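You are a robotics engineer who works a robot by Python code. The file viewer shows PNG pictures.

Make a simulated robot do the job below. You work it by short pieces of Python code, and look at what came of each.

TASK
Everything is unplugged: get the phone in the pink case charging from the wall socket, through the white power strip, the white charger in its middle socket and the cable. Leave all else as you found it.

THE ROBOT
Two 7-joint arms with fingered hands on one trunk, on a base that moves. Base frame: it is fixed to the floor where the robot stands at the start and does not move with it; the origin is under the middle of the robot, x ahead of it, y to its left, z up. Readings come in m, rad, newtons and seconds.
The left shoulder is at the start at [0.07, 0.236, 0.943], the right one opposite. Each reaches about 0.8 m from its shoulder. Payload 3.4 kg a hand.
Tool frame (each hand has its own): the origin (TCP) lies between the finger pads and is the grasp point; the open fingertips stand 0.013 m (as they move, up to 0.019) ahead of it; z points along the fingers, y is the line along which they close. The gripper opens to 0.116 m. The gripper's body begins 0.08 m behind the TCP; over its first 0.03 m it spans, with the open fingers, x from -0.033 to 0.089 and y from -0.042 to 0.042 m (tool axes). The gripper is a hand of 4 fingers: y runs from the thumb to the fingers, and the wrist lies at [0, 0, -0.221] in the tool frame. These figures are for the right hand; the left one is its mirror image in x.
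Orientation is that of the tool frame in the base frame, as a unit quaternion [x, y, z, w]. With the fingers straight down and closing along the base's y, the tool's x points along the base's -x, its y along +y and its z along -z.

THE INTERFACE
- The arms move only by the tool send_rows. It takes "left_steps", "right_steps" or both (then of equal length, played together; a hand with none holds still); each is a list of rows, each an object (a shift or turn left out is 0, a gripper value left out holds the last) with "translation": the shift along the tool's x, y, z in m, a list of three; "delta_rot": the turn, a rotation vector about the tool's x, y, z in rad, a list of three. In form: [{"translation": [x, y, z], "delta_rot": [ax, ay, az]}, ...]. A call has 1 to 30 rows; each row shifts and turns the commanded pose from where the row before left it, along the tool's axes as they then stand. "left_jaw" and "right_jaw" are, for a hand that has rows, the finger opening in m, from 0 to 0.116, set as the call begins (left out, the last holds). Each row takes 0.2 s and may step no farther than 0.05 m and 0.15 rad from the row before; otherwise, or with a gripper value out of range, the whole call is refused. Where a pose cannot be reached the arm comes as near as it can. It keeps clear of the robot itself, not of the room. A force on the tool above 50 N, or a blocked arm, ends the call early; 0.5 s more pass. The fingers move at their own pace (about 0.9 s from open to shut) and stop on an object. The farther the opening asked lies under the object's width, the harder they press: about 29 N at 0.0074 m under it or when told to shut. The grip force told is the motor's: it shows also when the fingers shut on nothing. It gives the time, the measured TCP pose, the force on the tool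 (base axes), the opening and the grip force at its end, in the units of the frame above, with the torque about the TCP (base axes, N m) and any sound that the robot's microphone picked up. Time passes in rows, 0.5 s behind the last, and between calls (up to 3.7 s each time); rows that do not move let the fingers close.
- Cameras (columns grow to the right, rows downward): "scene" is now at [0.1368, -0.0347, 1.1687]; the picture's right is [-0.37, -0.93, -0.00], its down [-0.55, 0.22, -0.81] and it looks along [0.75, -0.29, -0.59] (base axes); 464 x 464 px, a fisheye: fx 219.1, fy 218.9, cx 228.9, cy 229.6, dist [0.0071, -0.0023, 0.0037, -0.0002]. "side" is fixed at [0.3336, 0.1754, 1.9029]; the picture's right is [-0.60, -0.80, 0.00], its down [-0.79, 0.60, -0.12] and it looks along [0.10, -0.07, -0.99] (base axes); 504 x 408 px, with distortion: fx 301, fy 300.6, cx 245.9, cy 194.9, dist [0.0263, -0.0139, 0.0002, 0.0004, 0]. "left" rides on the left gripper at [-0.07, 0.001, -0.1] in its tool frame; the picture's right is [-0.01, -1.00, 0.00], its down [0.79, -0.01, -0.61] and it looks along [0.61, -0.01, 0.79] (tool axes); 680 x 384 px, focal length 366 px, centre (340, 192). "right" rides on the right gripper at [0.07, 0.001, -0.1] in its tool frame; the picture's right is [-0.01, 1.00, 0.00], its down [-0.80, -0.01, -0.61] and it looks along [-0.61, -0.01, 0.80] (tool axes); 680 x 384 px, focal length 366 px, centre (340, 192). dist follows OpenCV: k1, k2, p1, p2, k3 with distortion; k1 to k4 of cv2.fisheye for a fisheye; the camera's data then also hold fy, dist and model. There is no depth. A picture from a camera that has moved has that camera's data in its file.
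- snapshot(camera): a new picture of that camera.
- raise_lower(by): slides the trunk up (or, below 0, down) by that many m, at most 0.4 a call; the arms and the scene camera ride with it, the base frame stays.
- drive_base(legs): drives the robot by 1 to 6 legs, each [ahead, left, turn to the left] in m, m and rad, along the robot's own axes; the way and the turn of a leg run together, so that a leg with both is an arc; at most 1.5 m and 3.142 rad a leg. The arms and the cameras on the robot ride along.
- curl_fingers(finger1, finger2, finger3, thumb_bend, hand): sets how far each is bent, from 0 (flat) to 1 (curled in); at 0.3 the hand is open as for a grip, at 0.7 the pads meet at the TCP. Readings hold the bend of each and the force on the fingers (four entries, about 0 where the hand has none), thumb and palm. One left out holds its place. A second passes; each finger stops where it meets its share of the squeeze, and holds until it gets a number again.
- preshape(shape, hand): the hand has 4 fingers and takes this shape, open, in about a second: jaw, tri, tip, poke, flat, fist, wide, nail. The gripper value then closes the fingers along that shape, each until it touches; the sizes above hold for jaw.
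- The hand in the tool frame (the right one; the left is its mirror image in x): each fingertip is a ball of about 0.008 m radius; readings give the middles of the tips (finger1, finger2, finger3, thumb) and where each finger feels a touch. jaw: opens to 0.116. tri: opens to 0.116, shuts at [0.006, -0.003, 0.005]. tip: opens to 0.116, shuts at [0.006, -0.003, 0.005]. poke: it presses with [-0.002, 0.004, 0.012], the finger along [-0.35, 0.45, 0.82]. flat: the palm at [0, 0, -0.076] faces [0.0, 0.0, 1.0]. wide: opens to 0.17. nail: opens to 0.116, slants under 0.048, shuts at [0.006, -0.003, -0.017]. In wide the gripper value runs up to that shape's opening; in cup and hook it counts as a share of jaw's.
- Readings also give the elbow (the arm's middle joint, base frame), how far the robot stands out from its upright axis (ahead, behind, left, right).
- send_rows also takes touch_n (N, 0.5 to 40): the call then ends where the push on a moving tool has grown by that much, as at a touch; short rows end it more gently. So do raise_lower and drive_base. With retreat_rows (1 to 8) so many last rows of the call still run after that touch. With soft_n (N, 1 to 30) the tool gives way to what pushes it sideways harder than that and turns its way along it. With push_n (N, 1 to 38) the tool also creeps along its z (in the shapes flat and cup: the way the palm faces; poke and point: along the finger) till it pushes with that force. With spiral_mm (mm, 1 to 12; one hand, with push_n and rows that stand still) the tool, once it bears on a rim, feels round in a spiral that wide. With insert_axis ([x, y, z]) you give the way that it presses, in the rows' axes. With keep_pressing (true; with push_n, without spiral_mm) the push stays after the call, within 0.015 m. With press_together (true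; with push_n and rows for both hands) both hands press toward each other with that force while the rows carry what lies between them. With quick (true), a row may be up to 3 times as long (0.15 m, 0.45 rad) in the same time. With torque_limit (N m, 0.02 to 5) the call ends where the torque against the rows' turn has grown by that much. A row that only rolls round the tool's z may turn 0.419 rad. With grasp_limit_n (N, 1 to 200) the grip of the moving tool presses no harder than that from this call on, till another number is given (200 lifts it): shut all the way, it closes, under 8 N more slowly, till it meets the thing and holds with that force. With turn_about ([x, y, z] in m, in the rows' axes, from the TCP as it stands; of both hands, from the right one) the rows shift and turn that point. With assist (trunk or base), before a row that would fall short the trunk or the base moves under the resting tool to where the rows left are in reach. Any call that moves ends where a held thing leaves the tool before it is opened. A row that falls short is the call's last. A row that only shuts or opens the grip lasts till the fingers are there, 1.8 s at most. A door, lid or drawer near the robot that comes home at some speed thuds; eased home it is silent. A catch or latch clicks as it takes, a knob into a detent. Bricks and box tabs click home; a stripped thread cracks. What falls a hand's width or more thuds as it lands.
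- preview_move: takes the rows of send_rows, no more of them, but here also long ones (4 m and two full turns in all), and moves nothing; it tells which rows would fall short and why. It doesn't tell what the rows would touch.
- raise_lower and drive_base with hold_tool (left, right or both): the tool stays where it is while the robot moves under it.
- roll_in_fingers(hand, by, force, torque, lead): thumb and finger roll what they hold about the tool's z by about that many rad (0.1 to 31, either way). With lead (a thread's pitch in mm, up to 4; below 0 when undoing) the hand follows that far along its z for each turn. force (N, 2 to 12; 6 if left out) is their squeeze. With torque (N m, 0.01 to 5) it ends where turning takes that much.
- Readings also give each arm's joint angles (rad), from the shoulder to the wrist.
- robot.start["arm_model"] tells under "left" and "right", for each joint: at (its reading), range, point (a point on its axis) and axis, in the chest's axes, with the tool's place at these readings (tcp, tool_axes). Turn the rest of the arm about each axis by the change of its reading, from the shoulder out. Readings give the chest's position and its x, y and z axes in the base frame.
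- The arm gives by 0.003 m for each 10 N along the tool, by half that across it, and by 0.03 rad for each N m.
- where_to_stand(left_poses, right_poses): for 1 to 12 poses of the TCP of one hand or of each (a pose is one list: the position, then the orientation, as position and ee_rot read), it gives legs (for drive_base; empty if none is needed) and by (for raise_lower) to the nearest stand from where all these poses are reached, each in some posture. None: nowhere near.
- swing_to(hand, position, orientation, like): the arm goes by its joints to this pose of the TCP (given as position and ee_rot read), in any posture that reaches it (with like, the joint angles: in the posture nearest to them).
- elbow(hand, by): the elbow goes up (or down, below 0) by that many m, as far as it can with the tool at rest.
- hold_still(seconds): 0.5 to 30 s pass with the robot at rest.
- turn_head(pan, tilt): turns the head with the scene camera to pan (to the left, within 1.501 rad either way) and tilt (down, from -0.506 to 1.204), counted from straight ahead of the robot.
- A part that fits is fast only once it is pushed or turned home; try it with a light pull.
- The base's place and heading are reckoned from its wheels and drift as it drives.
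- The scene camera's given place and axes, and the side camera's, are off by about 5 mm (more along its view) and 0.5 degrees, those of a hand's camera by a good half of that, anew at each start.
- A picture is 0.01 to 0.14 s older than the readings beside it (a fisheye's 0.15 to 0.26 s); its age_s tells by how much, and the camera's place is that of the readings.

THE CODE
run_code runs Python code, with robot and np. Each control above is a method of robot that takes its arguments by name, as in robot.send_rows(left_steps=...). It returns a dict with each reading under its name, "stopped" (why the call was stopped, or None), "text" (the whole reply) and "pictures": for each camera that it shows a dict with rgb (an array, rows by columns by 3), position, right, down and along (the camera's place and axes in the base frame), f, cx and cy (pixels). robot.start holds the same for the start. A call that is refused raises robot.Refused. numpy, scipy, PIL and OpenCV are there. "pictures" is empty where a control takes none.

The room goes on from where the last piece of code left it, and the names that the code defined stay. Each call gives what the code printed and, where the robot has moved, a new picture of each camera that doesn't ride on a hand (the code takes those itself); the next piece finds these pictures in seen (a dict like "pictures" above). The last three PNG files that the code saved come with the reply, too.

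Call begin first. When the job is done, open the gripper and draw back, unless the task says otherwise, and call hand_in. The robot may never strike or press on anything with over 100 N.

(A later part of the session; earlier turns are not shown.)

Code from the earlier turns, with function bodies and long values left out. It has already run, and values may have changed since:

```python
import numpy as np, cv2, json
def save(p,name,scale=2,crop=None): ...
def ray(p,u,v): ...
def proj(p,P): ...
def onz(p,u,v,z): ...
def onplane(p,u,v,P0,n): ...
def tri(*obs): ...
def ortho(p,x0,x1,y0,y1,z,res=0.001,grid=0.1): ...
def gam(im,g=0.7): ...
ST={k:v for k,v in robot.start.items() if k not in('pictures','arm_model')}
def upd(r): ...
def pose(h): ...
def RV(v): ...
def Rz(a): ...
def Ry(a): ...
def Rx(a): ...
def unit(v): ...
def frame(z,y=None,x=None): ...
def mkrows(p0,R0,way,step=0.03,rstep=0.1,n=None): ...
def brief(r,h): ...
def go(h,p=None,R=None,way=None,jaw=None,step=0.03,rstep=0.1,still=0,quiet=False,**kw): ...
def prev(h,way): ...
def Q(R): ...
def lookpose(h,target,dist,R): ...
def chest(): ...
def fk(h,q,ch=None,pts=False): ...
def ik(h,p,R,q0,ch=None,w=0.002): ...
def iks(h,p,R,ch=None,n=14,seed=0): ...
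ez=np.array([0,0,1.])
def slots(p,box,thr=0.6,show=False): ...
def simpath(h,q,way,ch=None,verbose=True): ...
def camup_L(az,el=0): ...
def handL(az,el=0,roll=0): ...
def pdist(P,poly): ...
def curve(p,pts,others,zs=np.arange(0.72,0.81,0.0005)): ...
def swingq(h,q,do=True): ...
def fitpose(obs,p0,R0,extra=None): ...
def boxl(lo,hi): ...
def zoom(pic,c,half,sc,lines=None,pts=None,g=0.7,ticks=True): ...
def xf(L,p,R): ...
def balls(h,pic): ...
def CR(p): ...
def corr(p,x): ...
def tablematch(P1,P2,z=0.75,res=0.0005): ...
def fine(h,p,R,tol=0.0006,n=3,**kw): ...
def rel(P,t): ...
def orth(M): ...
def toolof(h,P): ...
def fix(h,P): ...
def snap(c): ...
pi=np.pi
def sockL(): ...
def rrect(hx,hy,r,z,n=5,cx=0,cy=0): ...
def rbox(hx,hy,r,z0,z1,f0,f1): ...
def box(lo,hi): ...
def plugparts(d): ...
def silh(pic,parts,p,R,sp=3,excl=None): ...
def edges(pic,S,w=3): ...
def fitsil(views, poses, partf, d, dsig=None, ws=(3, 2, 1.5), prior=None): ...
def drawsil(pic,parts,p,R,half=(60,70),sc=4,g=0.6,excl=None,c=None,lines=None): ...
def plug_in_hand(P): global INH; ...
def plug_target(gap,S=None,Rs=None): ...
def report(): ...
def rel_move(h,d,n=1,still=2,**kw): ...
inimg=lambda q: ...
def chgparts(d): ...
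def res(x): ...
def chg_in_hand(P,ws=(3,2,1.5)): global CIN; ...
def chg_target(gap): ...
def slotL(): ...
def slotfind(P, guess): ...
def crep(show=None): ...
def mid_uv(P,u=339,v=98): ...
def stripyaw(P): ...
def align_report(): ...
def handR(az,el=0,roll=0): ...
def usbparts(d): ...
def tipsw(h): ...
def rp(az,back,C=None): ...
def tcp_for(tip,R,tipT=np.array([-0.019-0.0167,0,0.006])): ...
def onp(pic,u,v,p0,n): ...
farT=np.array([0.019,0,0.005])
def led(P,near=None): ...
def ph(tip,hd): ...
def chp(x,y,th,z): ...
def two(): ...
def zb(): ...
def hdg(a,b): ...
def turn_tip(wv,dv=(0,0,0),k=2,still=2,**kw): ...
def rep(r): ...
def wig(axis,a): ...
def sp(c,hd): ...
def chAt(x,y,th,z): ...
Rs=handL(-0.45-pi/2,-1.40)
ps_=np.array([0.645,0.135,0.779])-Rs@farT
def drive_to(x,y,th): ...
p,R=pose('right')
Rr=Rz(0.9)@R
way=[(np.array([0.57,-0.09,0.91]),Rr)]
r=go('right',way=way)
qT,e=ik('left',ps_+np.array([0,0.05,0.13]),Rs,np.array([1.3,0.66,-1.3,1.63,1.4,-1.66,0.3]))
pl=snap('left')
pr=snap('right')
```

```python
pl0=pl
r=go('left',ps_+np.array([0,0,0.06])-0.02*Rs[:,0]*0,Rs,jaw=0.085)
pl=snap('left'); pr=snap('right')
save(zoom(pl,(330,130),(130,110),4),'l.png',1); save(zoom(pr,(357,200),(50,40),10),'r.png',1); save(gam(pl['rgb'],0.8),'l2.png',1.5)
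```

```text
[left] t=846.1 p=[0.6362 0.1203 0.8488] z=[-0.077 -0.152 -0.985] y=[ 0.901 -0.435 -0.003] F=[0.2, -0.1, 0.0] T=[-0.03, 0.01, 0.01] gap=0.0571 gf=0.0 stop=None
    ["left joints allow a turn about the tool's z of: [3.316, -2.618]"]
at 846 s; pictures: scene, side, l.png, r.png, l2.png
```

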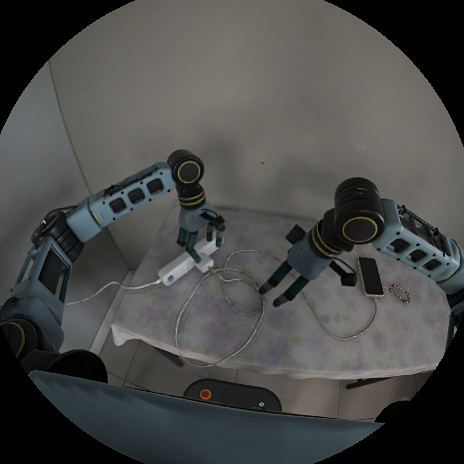

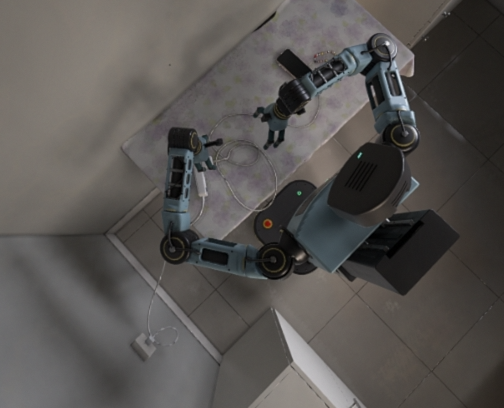

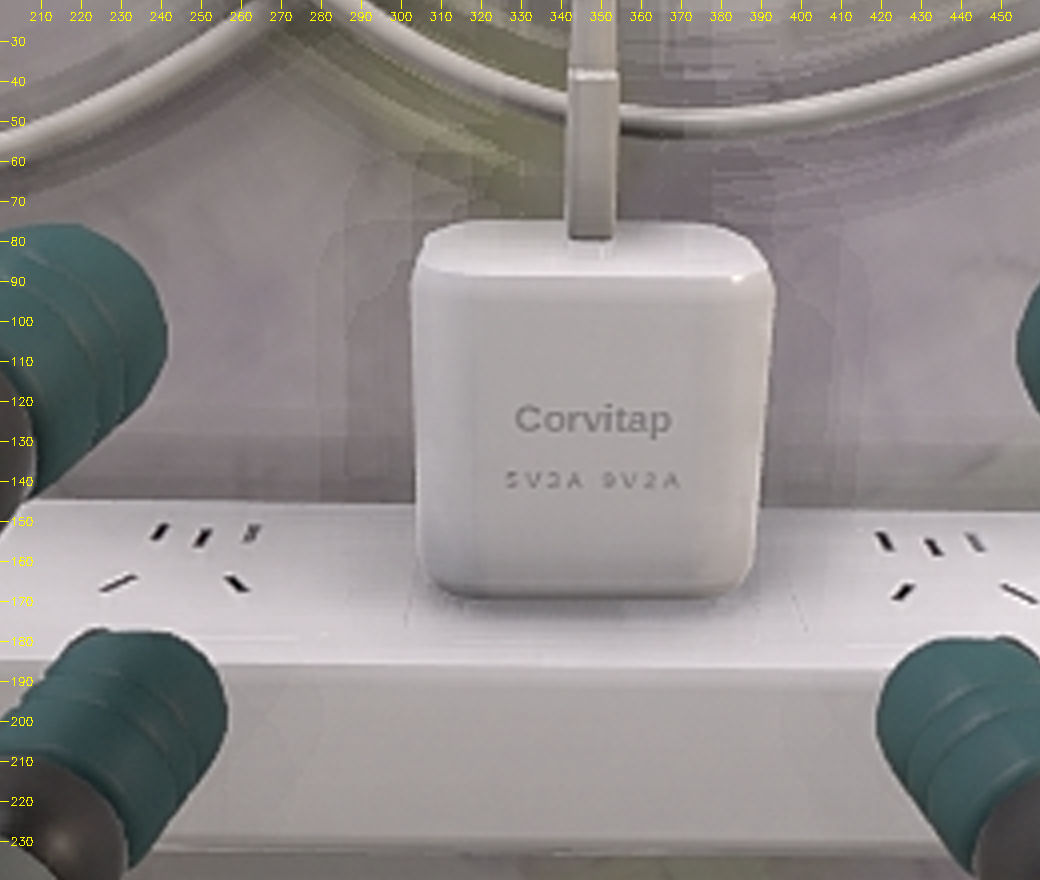

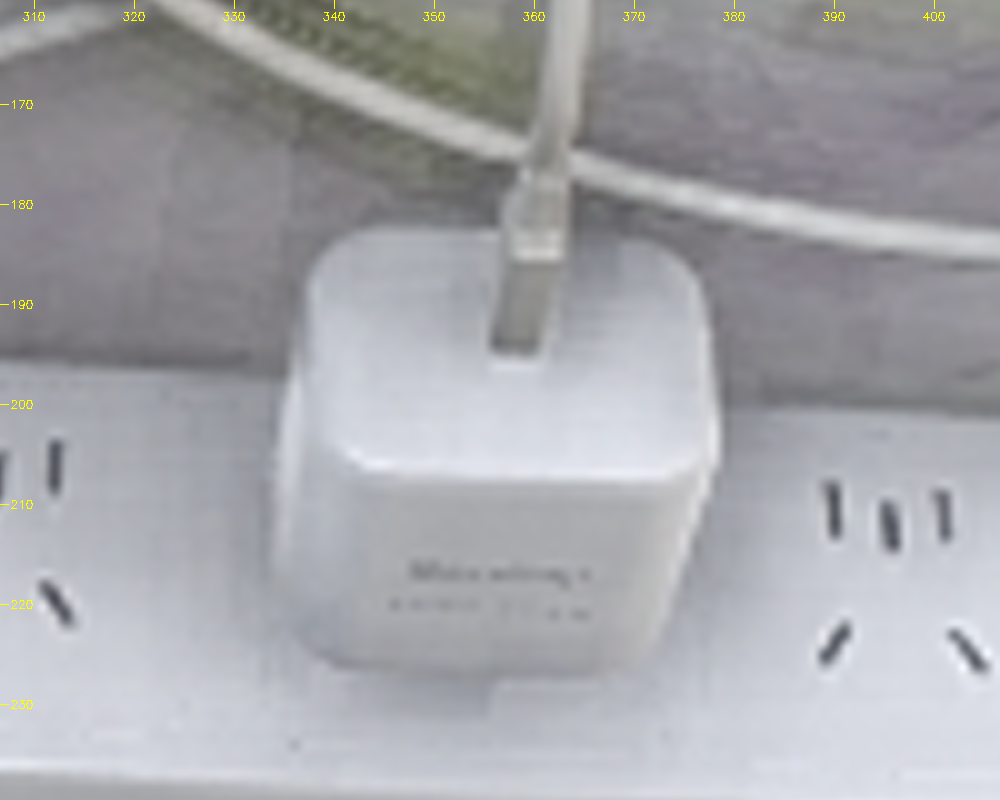

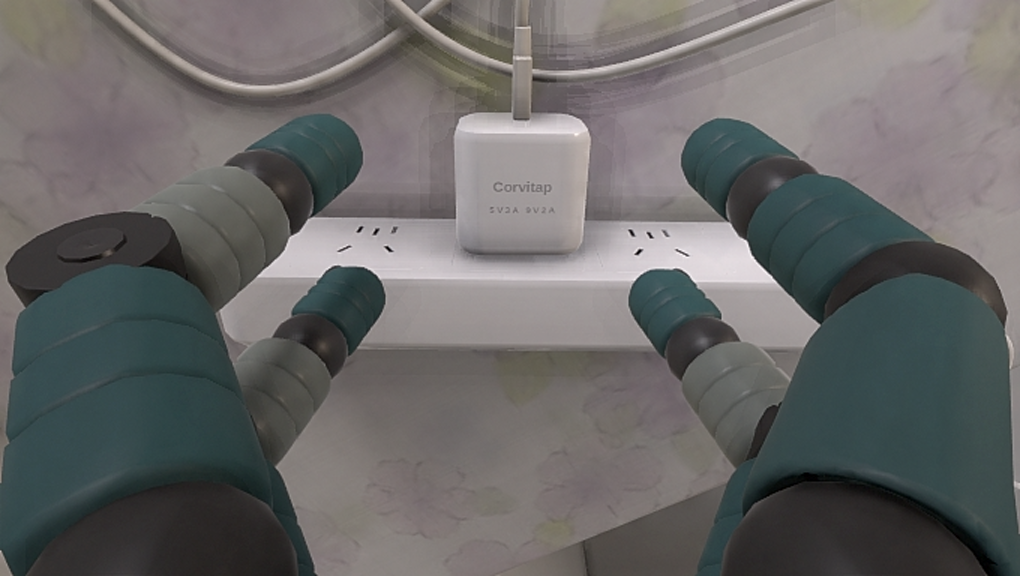

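```python
T1=tri((pl,348,124.5),(pl0,312.2,13.2),(pr,356.8,217));print('text',T1)
T2=tri((pl,347.5,79.5),(pr,358.3,195));print('usb base',T2)
T3=tri((pl,347.5,88.5),(pr,358,207));print('top edge',T3)
T4=tri((pl,347,169.5),(pr,353.5,226.5));print('base edge',T4)
zc=T1[0][2]
a_=onz(pl,303.5,125,zc-0.007);b_=onz(pl,391.5,125,zc-0.007);print('sides',a_,b_,np.linalg.norm(a_-b_))
# strip's upper top edge
for z in (0.800,0.805):
    e1=onz(pl,210,185,z);e2=onz(pl,415,186.8,z);e3=onz(pl,330,232.5,z);print(z,e1,e2,hdg(e2,e1),e3)
b1=onz(pl,215,145,0.7515);b2=onz(pl,450,147.5,0.7515);print('lower edge',b1,b2,hdg(b2,b1))
for z in (0.800,0.805):
    print(onz(pl0,260/1.8,110/1.8,z),onz(pl0,931/1.8,123/1.8,z))
```

```text
text (array([0.6333, 0.1252, 0.7927]), [0.0006, 0.0015, 0.0011])
usb base (array([0.6252, 0.1093, 0.7777]), [0.0004, 0.0004])
top edge (array([0.6261, 0.1103, 0.7912]), [0.0002, 0.0002])
base edge (array([0.6429, 0.1462, 0.7908]), [0.0001, 0.0001])
sides [0.653  0.1181 0.7857] [0.6147 0.136  0.7857] 0.04227878006075898
0.8 [0.704  0.1219 0.8   ] [0.6156 0.1644 0.8   ] -0.4479166259457367 [0.6639 0.1708 0.8   ]
0.805 [0.7011 0.1205 0.805 ] [0.6156 0.1615 0.805 ] -0.4479166259457365 [0.6624 0.1678 0.805 ]
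lower edge [0.7137 0.1152 0.7515] [0.5881 0.1757 0.7515] -0.4488561553960531
[0.7346 0.1064 0.8   ] [0.5374 0.2025 0.8   ]
[0.7321 0.1068 0.805 ] [0.5392 0.2008 0.805 ]
at 846 s; pictures: none, as the robot has not moved
```

```python
hd0=-0.448
def axes(hd): return np.array([np.cos(hd),np.sin(hd),0]),np.array([-np.sin(hd),np.cos(hd),0])
def Rh(hd,psi):
    a,n=axes(hd);return RV(-a*psi)@np.stack([n,a,-ez],1)
a0,n0=axes(hd0)
tc=(a_+b_)/2@a0; sf=T4[0]@n0; so=T3[0]@n0;print(tc,sf,so)
piv=a0*tc+n0*(sf+0.030)+ez*0.7515
P0=a0*tc+n0*(so+0.014)+ez*0.778
psi0=-0.10
def rollpose(phi,k=0.85,lift=0):
    P=piv+RV(-a0*phi)@(P0-piv)+ez*lift;R=Rh(hd0,psi0+k*phi);return P-R@farT,R
print(P0,piv,rollpose(pi/2))
way=[rollpose(f) for f in np.linspace(0,pi/2,5)]
Pe=np.array([0.650,0.195,0.8065]);Re=Rh(0.25,psi0+0.85*pi/2)
way.append((Pe-Re@farT,Re))
simpath('left',ST['left_joint angles'],way);prev('left',way)
```

```text
0.5162665906192501 0.41022562270092056 0.37061625025916445
[0.6319 0.123  0.778 ] [0.656  0.1732 0.7515] (array([0.6668, 0.1957, 0.8267]), array([[ 0.1427,  0.9013, -0.409 ],
       [ 0.2969, -0.4332, -0.851 ],
       [-0.9442,  0.    , -0.3294]]))
[ 1.22  0.64 -1.38  1.79  1.2  -1.66  0.54] margin 0.35 err 0.0001 elbow [0.43 0.33 1.  ]
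[ 1.15  0.73 -1.18  1.65  1.49 -1.63  0.29] margin 0.35 err 0.0001 elbow [0.41 0.34 0.99]
[ 1.08  0.72 -1.01  1.36  1.74 -1.71  0.03] margin 0.3 err 0.0001 elbow [0.4  0.34 0.98]
[ 1.08  0.58 -0.9   0.9   1.88 -1.9  -0.24] margin 0.11 err 0.0001 elbow [0.42 0.31 0.98]
[ 1.33  0.44 -1.87  0.32  2.83 -1.99 -0.62] margin 0.02 err 0.0213 elbow [0.46 0.28 1.  ]
[ 1.14  1.15 -1.54  1.39  2.84 -1.09 -0.27] margin 0.02 err 0.0213 elbow [0.32 0.41 1.02]
12 left hand would fall short: row 9, 10 (row 9: joint 6 at its end (1 is at the shoulder); short by 0.014 m and 0.157 rad; another posture of the arm reaches the last pose; with assist the robot looks for a place from which the rows are in reach)
left fingertips at the last pose, as now bent (base frame): [[0.699, 0.193, 0.842], [0.696, 0.205, 0.806], [0.607, 0.182, 0.806], [0.608, 0.171, 0.842]]
at 846 s; pictures: scene, side
```

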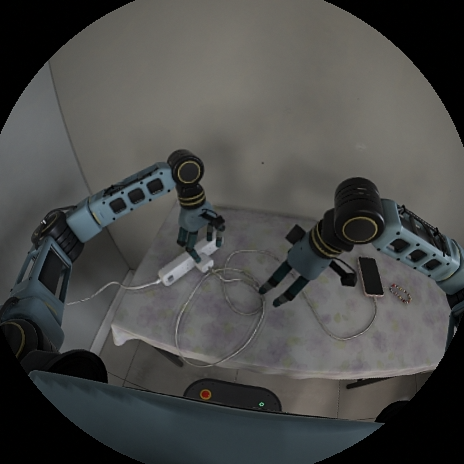

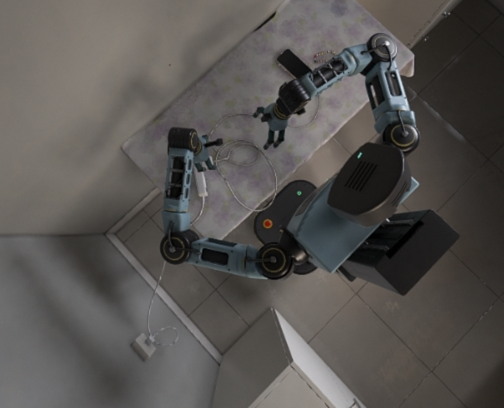

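```python
hdE=0.25;aE,nE=axes(hdE)
pivE=np.array([0.642,0.192,0.7515])-nE*0.0275+aE*0.008
loc=np.array([0,(P0-piv)@n0,(P0-piv)[2]])
def rollpose(f,g=None,k=0.85,lift=0):
    g=f if g is None else g
    hd=hd0+g*(hdE-hd0);a,n=axes(hd);phi=f*pi/2
    P=piv+g*(pivE-piv)+RV(-a*phi)@(n*loc[1]+ez*loc[2])+ez*lift;R=Rh(hd,psi0+k*phi);return P-R@farT,R
way=[rollpose(f) for f in np.linspace(0,1,5)]
simpath('left',ST['left_joint angles'],way)
p,R=rollpose(0)
r=go('left',p+ez*0.03,R,still=1)
r=go('left',p+ez*0.003,R,step=0.006,touch_n=3)
print(tipsw('left'),P0)
pl=snap('left'); pr=snap('right'); save(gam(pl['rgb'],0.8),'l.png',1.5); save(zoom(pr,(357,220),(120,90),4),'r.png',1)
```

```text
[ 1.22  0.64 -1.38  1.79  1.2  -1.66  0.54] margin 0.35 err 0.0001 elbow [0.43 0.33 1.  ]
[ 1.14  0.72 -1.16  1.64  1.47 -1.6   0.46] margin 0.35 err 0.0001 elbow [0.41 0.34 0.99]
[ 1.01  0.81 -0.97  1.52  1.71 -1.51  0.37] margin 0.35 err 0.0001 elbow [0.38 0.36 0.98]
[ 0.79  0.9  -0.76  1.45  1.97 -1.39  0.24] margin 0.35 err 0.0001 elbow [0.34 0.38 0.96]
[ 0.47  0.94 -0.52  1.4   2.25 -1.28  0.04] margin 0.35 err 0.0001 elbow [0.3  0.38 0.93]
[left] t=847.4 p=[0.6254 0.1053 0.812 ] z=[ 0.045  0.087 -0.995] y=[ 0.9   -0.435  0.002] F=[0.0, -0.3, 0.0] T=[0.02, -0.02, -0.02] gap=0.0852 gf=0.0 stop=None
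    ["left joints allow a turn about the tool's z of: [3.491, -2.618]"]
[left] t=849.0 p=[0.6235 0.1053 0.7843] z=[ 0.045  0.087 -0.995] y=[ 0.9   -0.435  0.002] F=[-0.2, -0.7, -0.1] T=[0.01, 0.0, -0.03] gap=0.0852 gf=0.0 stop=None
    ["left joints allow a turn about the tool's z of: [3.491, -2.618]"]
[[0.6614 0.0668 0.7772]
 [0.6772 0.1012 0.7827]
 [0.587  0.145  0.7811]
 [0.5691 0.1114 0.7779]] [0.6319 0.123  0.778 ]
at 849 s; pictures: scene, side, l.png, r.png
```

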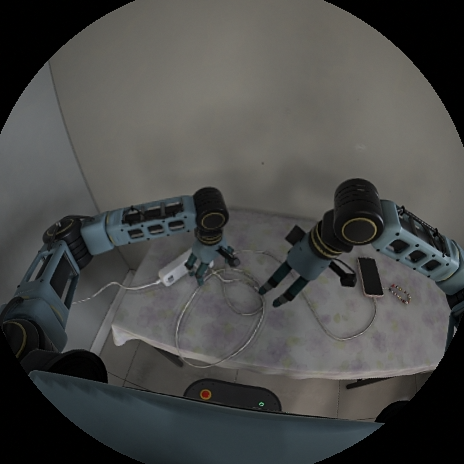

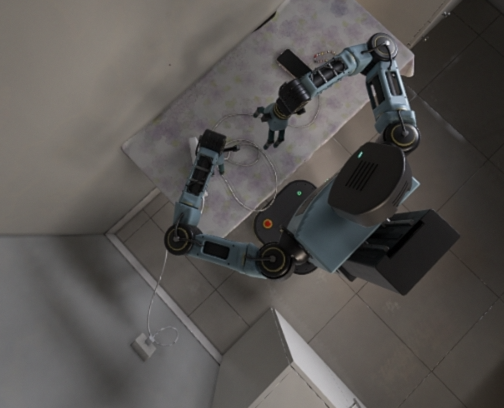

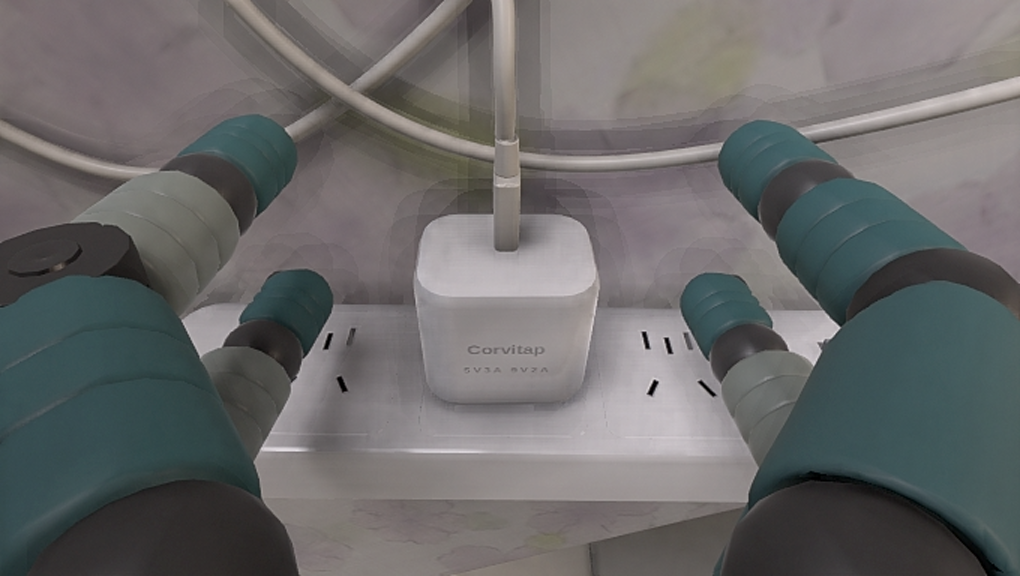

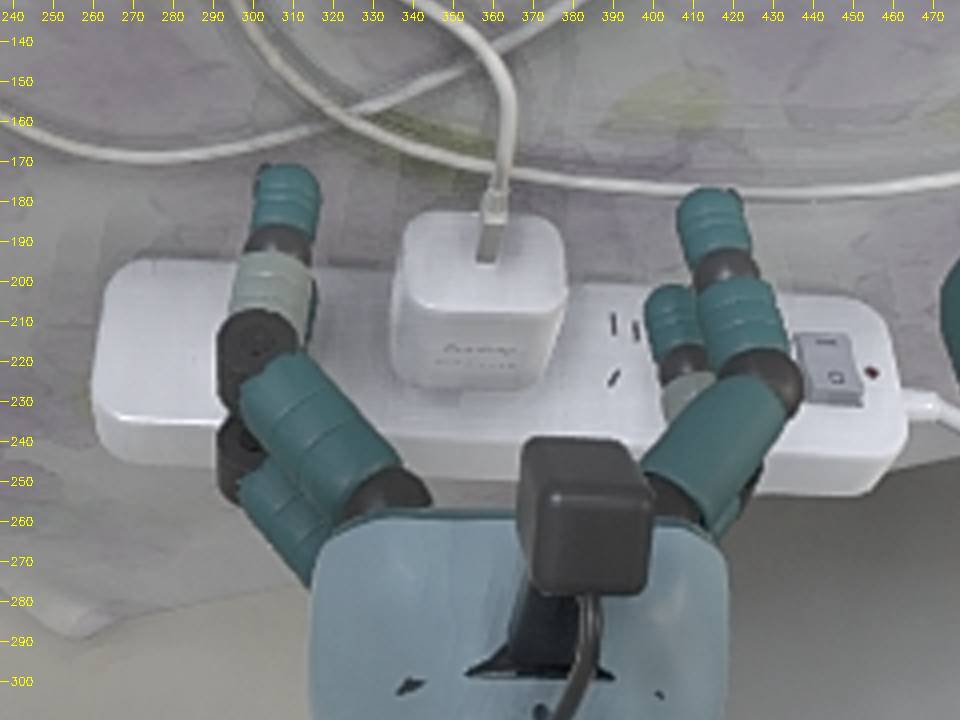

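```python
r=go('left',p,R,still=2); F0=np.array(ST['left_mean force']);T0=np.array(ST['left_torque'])
r=upd(robot.curl_fingers(hand='left',finger2=0.7,finger3=0.7)); brief(r,'left')
print(ST['left_finger forces'],ST['left_bend'],tipsw('left'))
r=upd(robot.hold_still(seconds=0.6)); print(r['text'][:900])
pl=snap('left'); save(gam(pl['rgb'],0.8),'l.png',1.5)
```

```text
[left] t=849.6 p=[0.6257 0.1084 0.7813] z=[ 0.041  0.096 -0.995] y=[ 0.902 -0.432 -0.005] F=[0.4, -0.7, 0.1] T=[0.03, -0.01, 0.02] gap=0.0852 gf=0.0 stop=None
    ["left joints allow a turn about the tool's z of: [3.491, -2.618]"]
[left] t=850.9 p=[0.626  0.1072 0.7816] z=[ 0.041  0.096 -0.995] y=[ 0.902 -0.432 -0.005] F=[-0.6, 0.3, 1.5] T=[0.03, 0.01, -0.02] gap=0.0866 gf=6.3 stop=None
[0.1, 6.2, 6.2, 0.0, 0.1, 0.0] [0.41, 0.57, 0.56, 0.41] [[0.664  0.0689 0.774 ]
 [0.6588 0.1129 0.7757]
 [0.6097 0.1372 0.7761]
 [0.5715 0.1132 0.7754]]
time_s: 851.5
left_position: [0.626, 0.1072, 0.7815]
left_ee_rot: [0.845, 0.532, 0.043, -0.03]
left_force: [-0.6, -0.3, 2.3]
left_mean force: [-0.34, -0.36, 1.92]
left_torque: [0.05, -0.02, 0.0]
left_finger_gap: 0.0866
left_finger_force: 6.0
left_shape: fingers
left_bend: [0.41, 0.56, 0.56, 0.41]
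left_finger forces: [0.1, 6.2, 6.2, 0.1, 0.0, 0.1]
left_fingertips: [[-0.0188, 0.0509, 0.0054], [0.0186, 0.0272, 0.0078], [0.0193, -0.0276, 0.0077], [-0.0187, -0.0517, 0.0045]]
left_touch: [-, [0.0191, 0.0206, 0.0082], [0.0195, -0.0219, 0.0077], -]
left_joint angles: [1.241, 0.654, -1.412, 1.794, 1.216, -1.641, 0.543]
left_elbow: [0.4226, 0.3252, 1.008]
right_position: [0.5699, -0.0905, 0.9099]
right_ee_rot: [-0.567, 0.809, 0.087, 0.126]
right_force: [0.3, -0.7, 0.0]
right_mean force: [0.21, 0.15, -0.12]
right_torque: [-0.03, -0.02, -0.06]
right_finger_gap: 0.1004
right_finger_force: 0.0
right_s
at 851 s; pictures: scene, side, l.png
```

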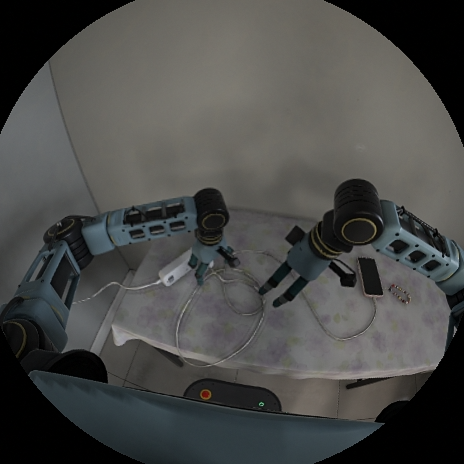

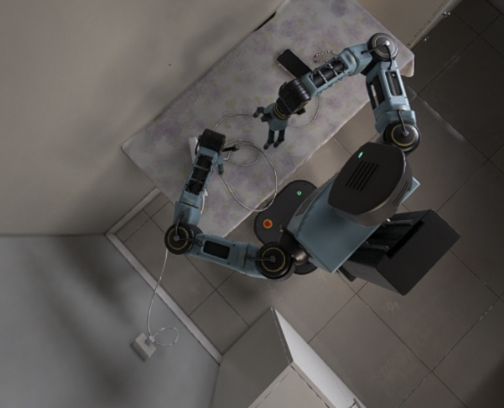

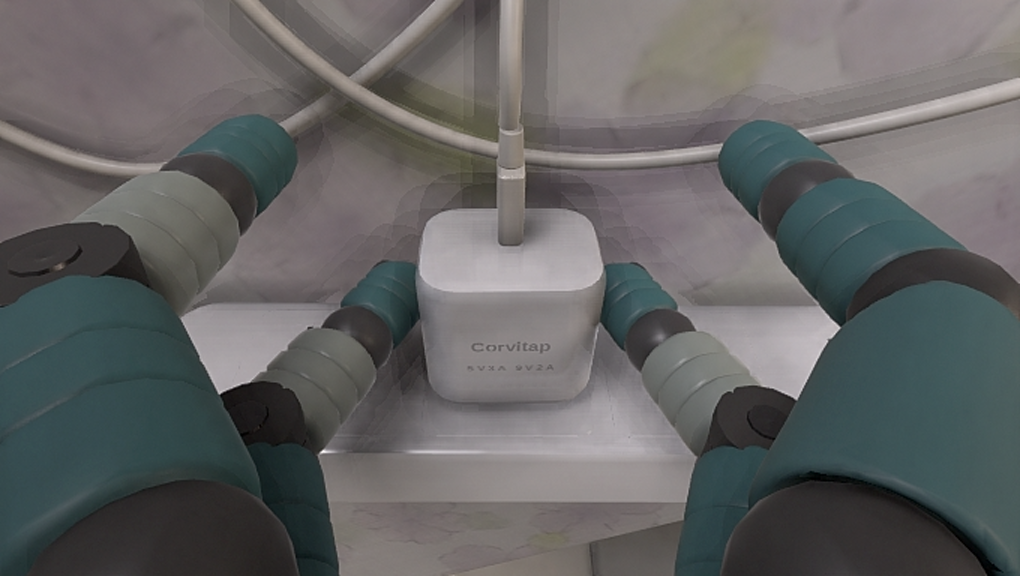

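```python
pinT=np.array([0.019,0,0.0078]);p,R=pose('left');P0=p+R@pinT
piv=a0*(P0@a0)+n0*(sf+0.030)+ez*0.7515
loc=np.array([0,(P0-piv)@n0,(P0-piv)[2]]);print(loc)
def rollpose(f,g=None,k=0.85,lift=0):
    g=f if g is None else g
    hd=hd0+g*(hdE-hd0);a,n=axes(hd);phi=f*pi/2
    P=piv+g*(pivE-piv)+RV(-a*phi)@(n*loc[1]+ez*loc[2])+ez*lift;R=Rh(hd,psi0+k*phi);return P-R@pinT,R
r=go('left',way=[rollpose(f,0,lift=0.001) for f in np.linspace(0.05,0.3,6)],step=0.004,rstep=0.04,still=3)
print(ST['left_mean force'],ST['left_finger forces'],ST['left_touch'])
pl=snap('left'); pr=snap('right'); save(gam(pl['rgb'],0.8),'l.png',1.5); save(zoom(pr,(357,220),(140,100),4),'r.png',1)
```

```text
[ 0.     -0.0553  0.0242]
[left] t=854.5 p=[0.6339 0.1258 0.8093] z=[-0.128 -0.265 -0.956] y=[ 0.902 -0.432 -0.001] F=[0.2, 0.4, -0.2] T=[0.01, 0.01, -0.01] gap=0.0866 gf=5.8 stop=None
    ["left joints allow a turn about the tool's z of: [3.142, -2.793]"]
[-0.72, 0.15, -0.46] [0.0, 5.8, 6.3, 0.0, 0.0, 0.0] [None, [0.0191, 0.0212, 0.0083], [0.0182, -0.0217, 0.0083], None]
at 855 s; pictures: scene, side, l.png, r.png
```

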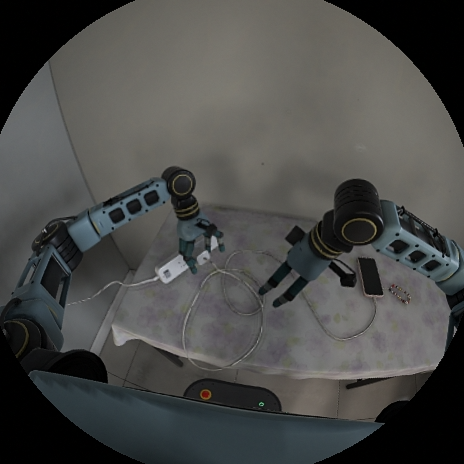

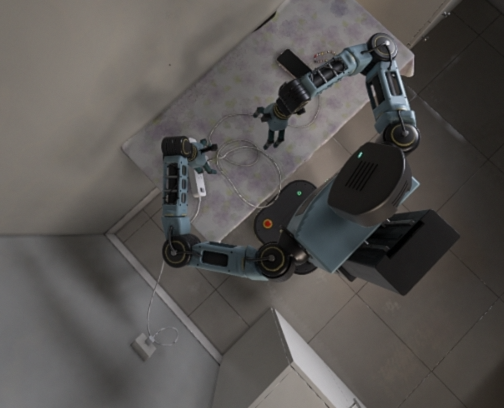

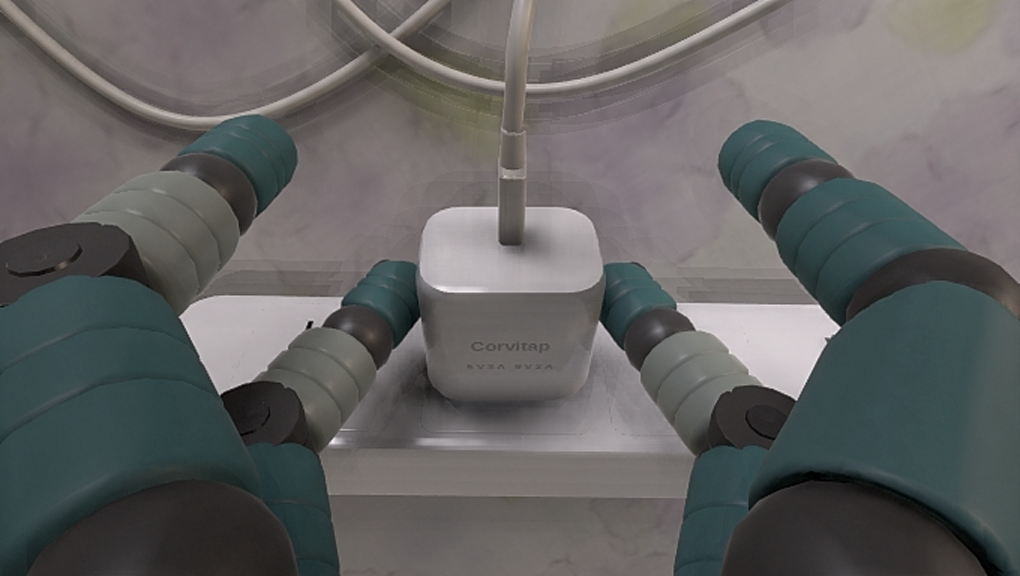

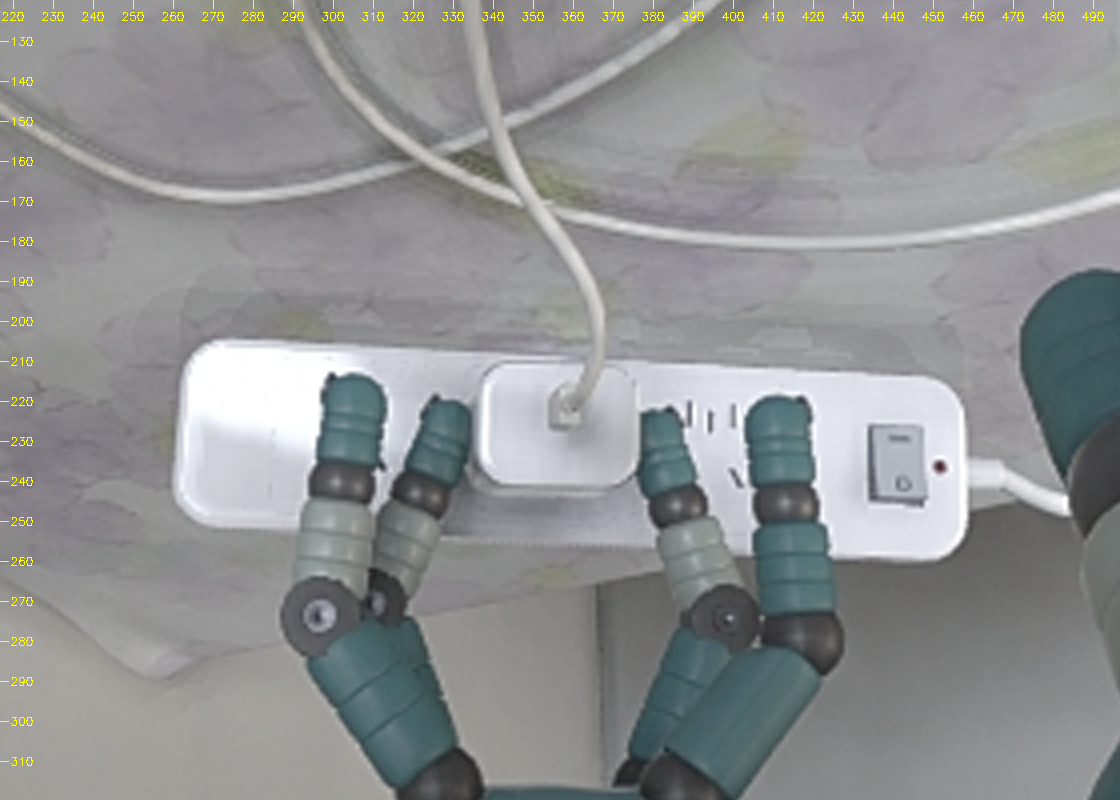

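```python
r=go('left',way=[rollpose(f,g,lift=0.001) for f,g in zip(np.linspace(0.35,0.7,8),np.linspace(0.04,0.55,8))],step=0.004,rstep=0.04,still=3)
print(ST['left_mean force'],ST['left_finger forces'],ST['left_touch'],ST['left_joint angles'])
pl=snap('left'); pr=snap('right'); save(gam(pl['rgb'],0.8),'l.png',1.5); save(zoom(pr,(357,220),(180,130),3),'r.png',1)
```

```text
[left] t=859.8 p=[0.656  0.162  0.8304] z=[-0.052 -0.735 -0.676] y=[ 0.998 -0.069 -0.002] F=[0.3, -0.4, 1.4] T=[0.01, -0.04, -0.17] gap=0.0866 gf=6.2 stop=None
    ["left joints allow a turn about the tool's z of: [3.142, -2.967]"]
[0.09, 0.3, 1.16] [0.0, 6.6, 6.2, 0.1, 0.0, 0.0] [None, [0.0188, 0.0208, 0.0082], [0.0175, -0.0221, 0.0077], None] [0.976, 0.885, -0.977, 1.367, 2.011, -1.457, 0.143]
at 860 s; pictures: scene, side, l.png, r.png
```

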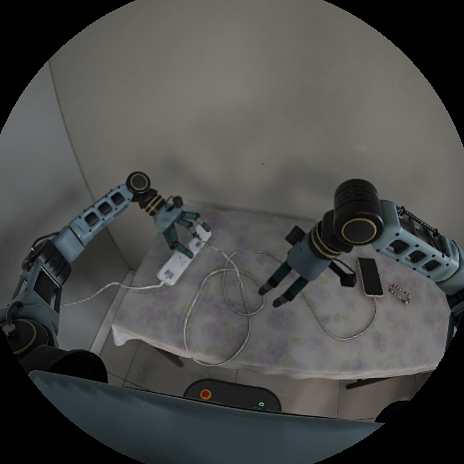

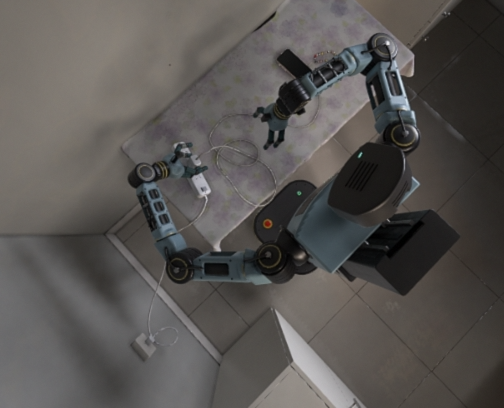

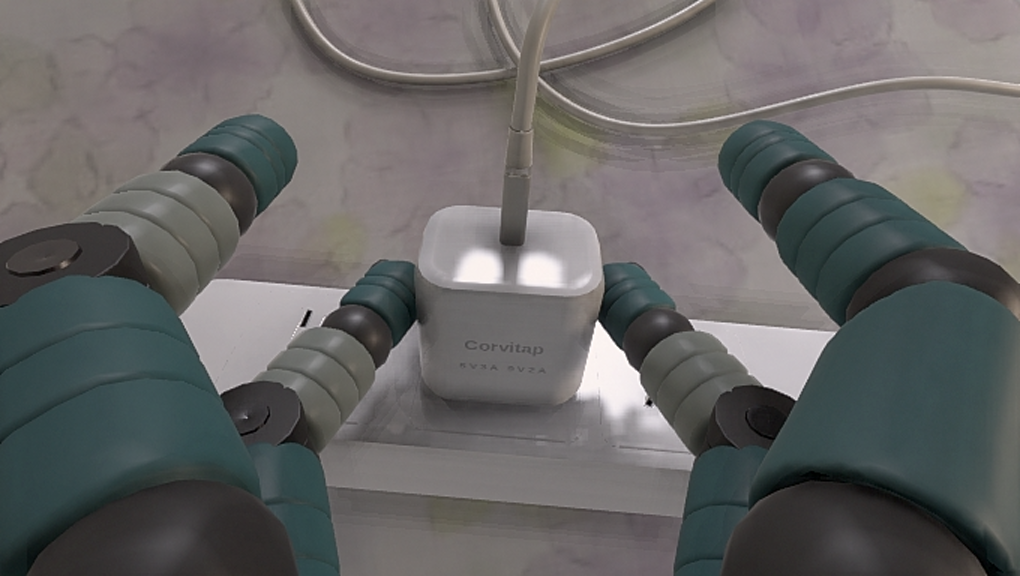

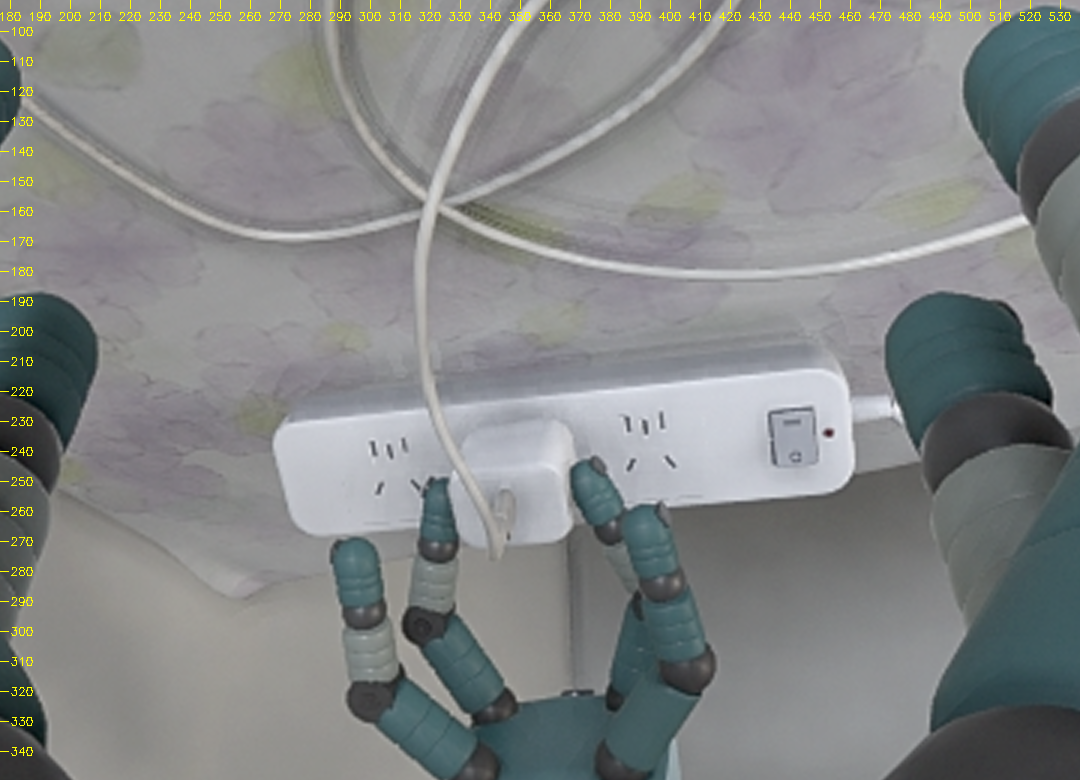

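```python
r=go('left',way=[rollpose(0.7,0.55,lift=0.003)]+[rollpose(f,g,lift=0.0035) for f,g in zip(np.linspace(0.73,0.95,8),np.linspace(0.6,1.0,8))],step=0.004,rstep=0.04,still=3)
print(ST['left_mean force'],ST['left_finger forces'],ST['left_touch'],ST['left_joint angles'])
pl=snap('left'); pr=snap('right'); save(gam(pl['rgb'],0.8),'l.png',1.5); save(zoom(pr,(357,220),(180,130),3),'r.png',1)
```

```text
[left] t=864.3 p=[0.6516 0.188  0.8328] z=[ 0.229 -0.891 -0.391] y=[0.968 0.249 0.   ] F=[0.0, 1.0, 0.9] T=[0.03, 0.04, -0.12] gap=0.0866 gf=6.5 stop=None
    ["left joints allow a turn about the tool's z of: [3.142, -3.142]"]
[0.55, 1.17, 0.74] [0.0, 6.9, 6.5, 0.0, 0.1, 0.1] [None, [0.0191, 0.0218, 0.0078], [0.0181, -0.0218, 0.0095], None] [0.663, 1.08, -0.824, 1.464, 2.386, -1.164, 0.026]
at 864 s; pictures: scene, side, l.png, r.png
```

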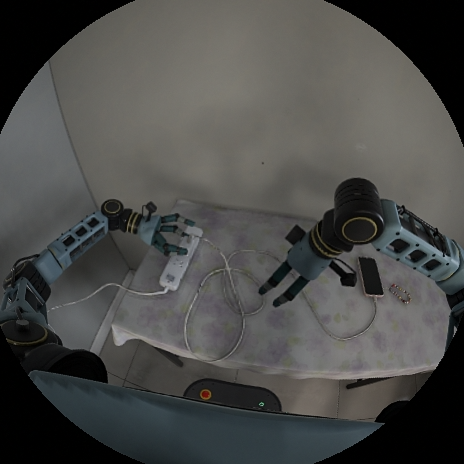

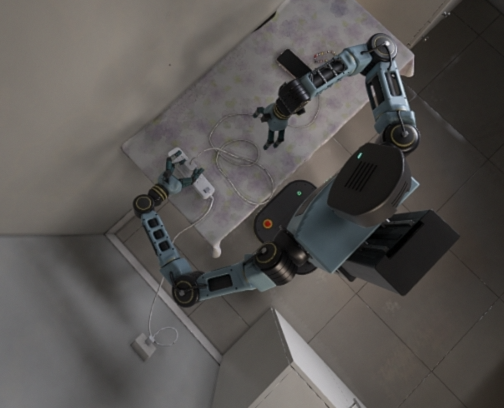

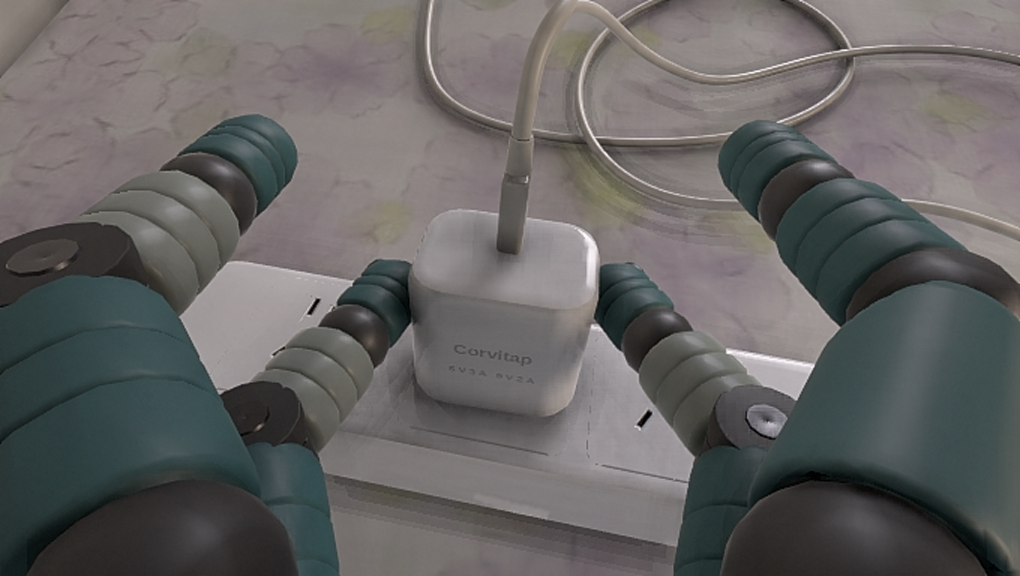

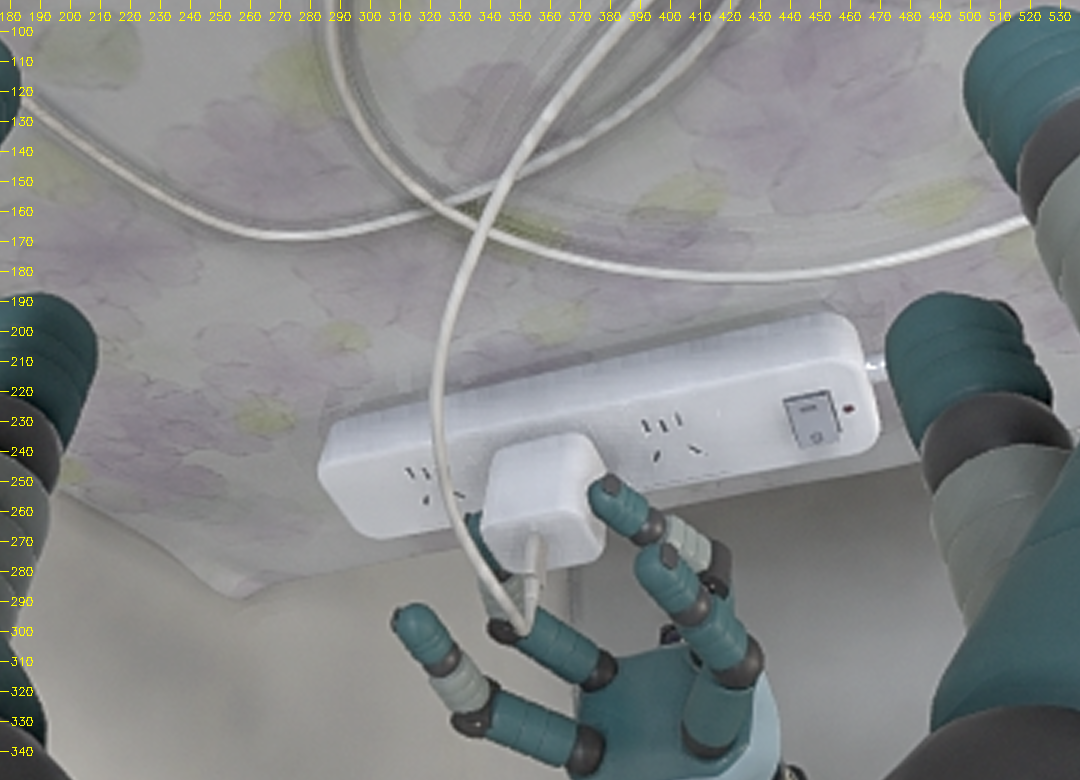

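```python
r=go('left',way=[rollpose(1.0,1.0,lift=0.004)],step=0.003,rstep=0.03,still=3)
print(ST['left_mean force'],ST['left_finger forces'],ST['left_touch'])
pl=snap('left'); pr=snap('right'); print(led(pr)); save(gam(pl['rgb'],0.8),'l.png',1.5); save(zoom(pr,(380,250),(120,70),5),'r.png',1)
ps=snap('side'); save(zoom(ps,(200,180),(60,50),8),'s.png',1)
```

```text
[left] t=866.3 p=[0.6515 0.1905 0.8309] z=[ 0.233 -0.914 -0.333] y=[ 0.969  0.249 -0.006] F=[-0.3, -0.4, -1.5] T=[-0.01, 0.03, -0.1] gap=0.0866 gf=6.8 stop=None
    ["left joints allow a turn about the tool's z of: [3.142, -3.142]"]
[0.0, 0.7, -1.91] [0.1, 6.5, 6.9, 0.0, 0.0, 0.0] [None, [0.0189, 0.0219, 0.0079], [0.0186, -0.022, 0.0092], None]
None
at 866 s; pictures: scene, side, l.png, r.png, s.png
```

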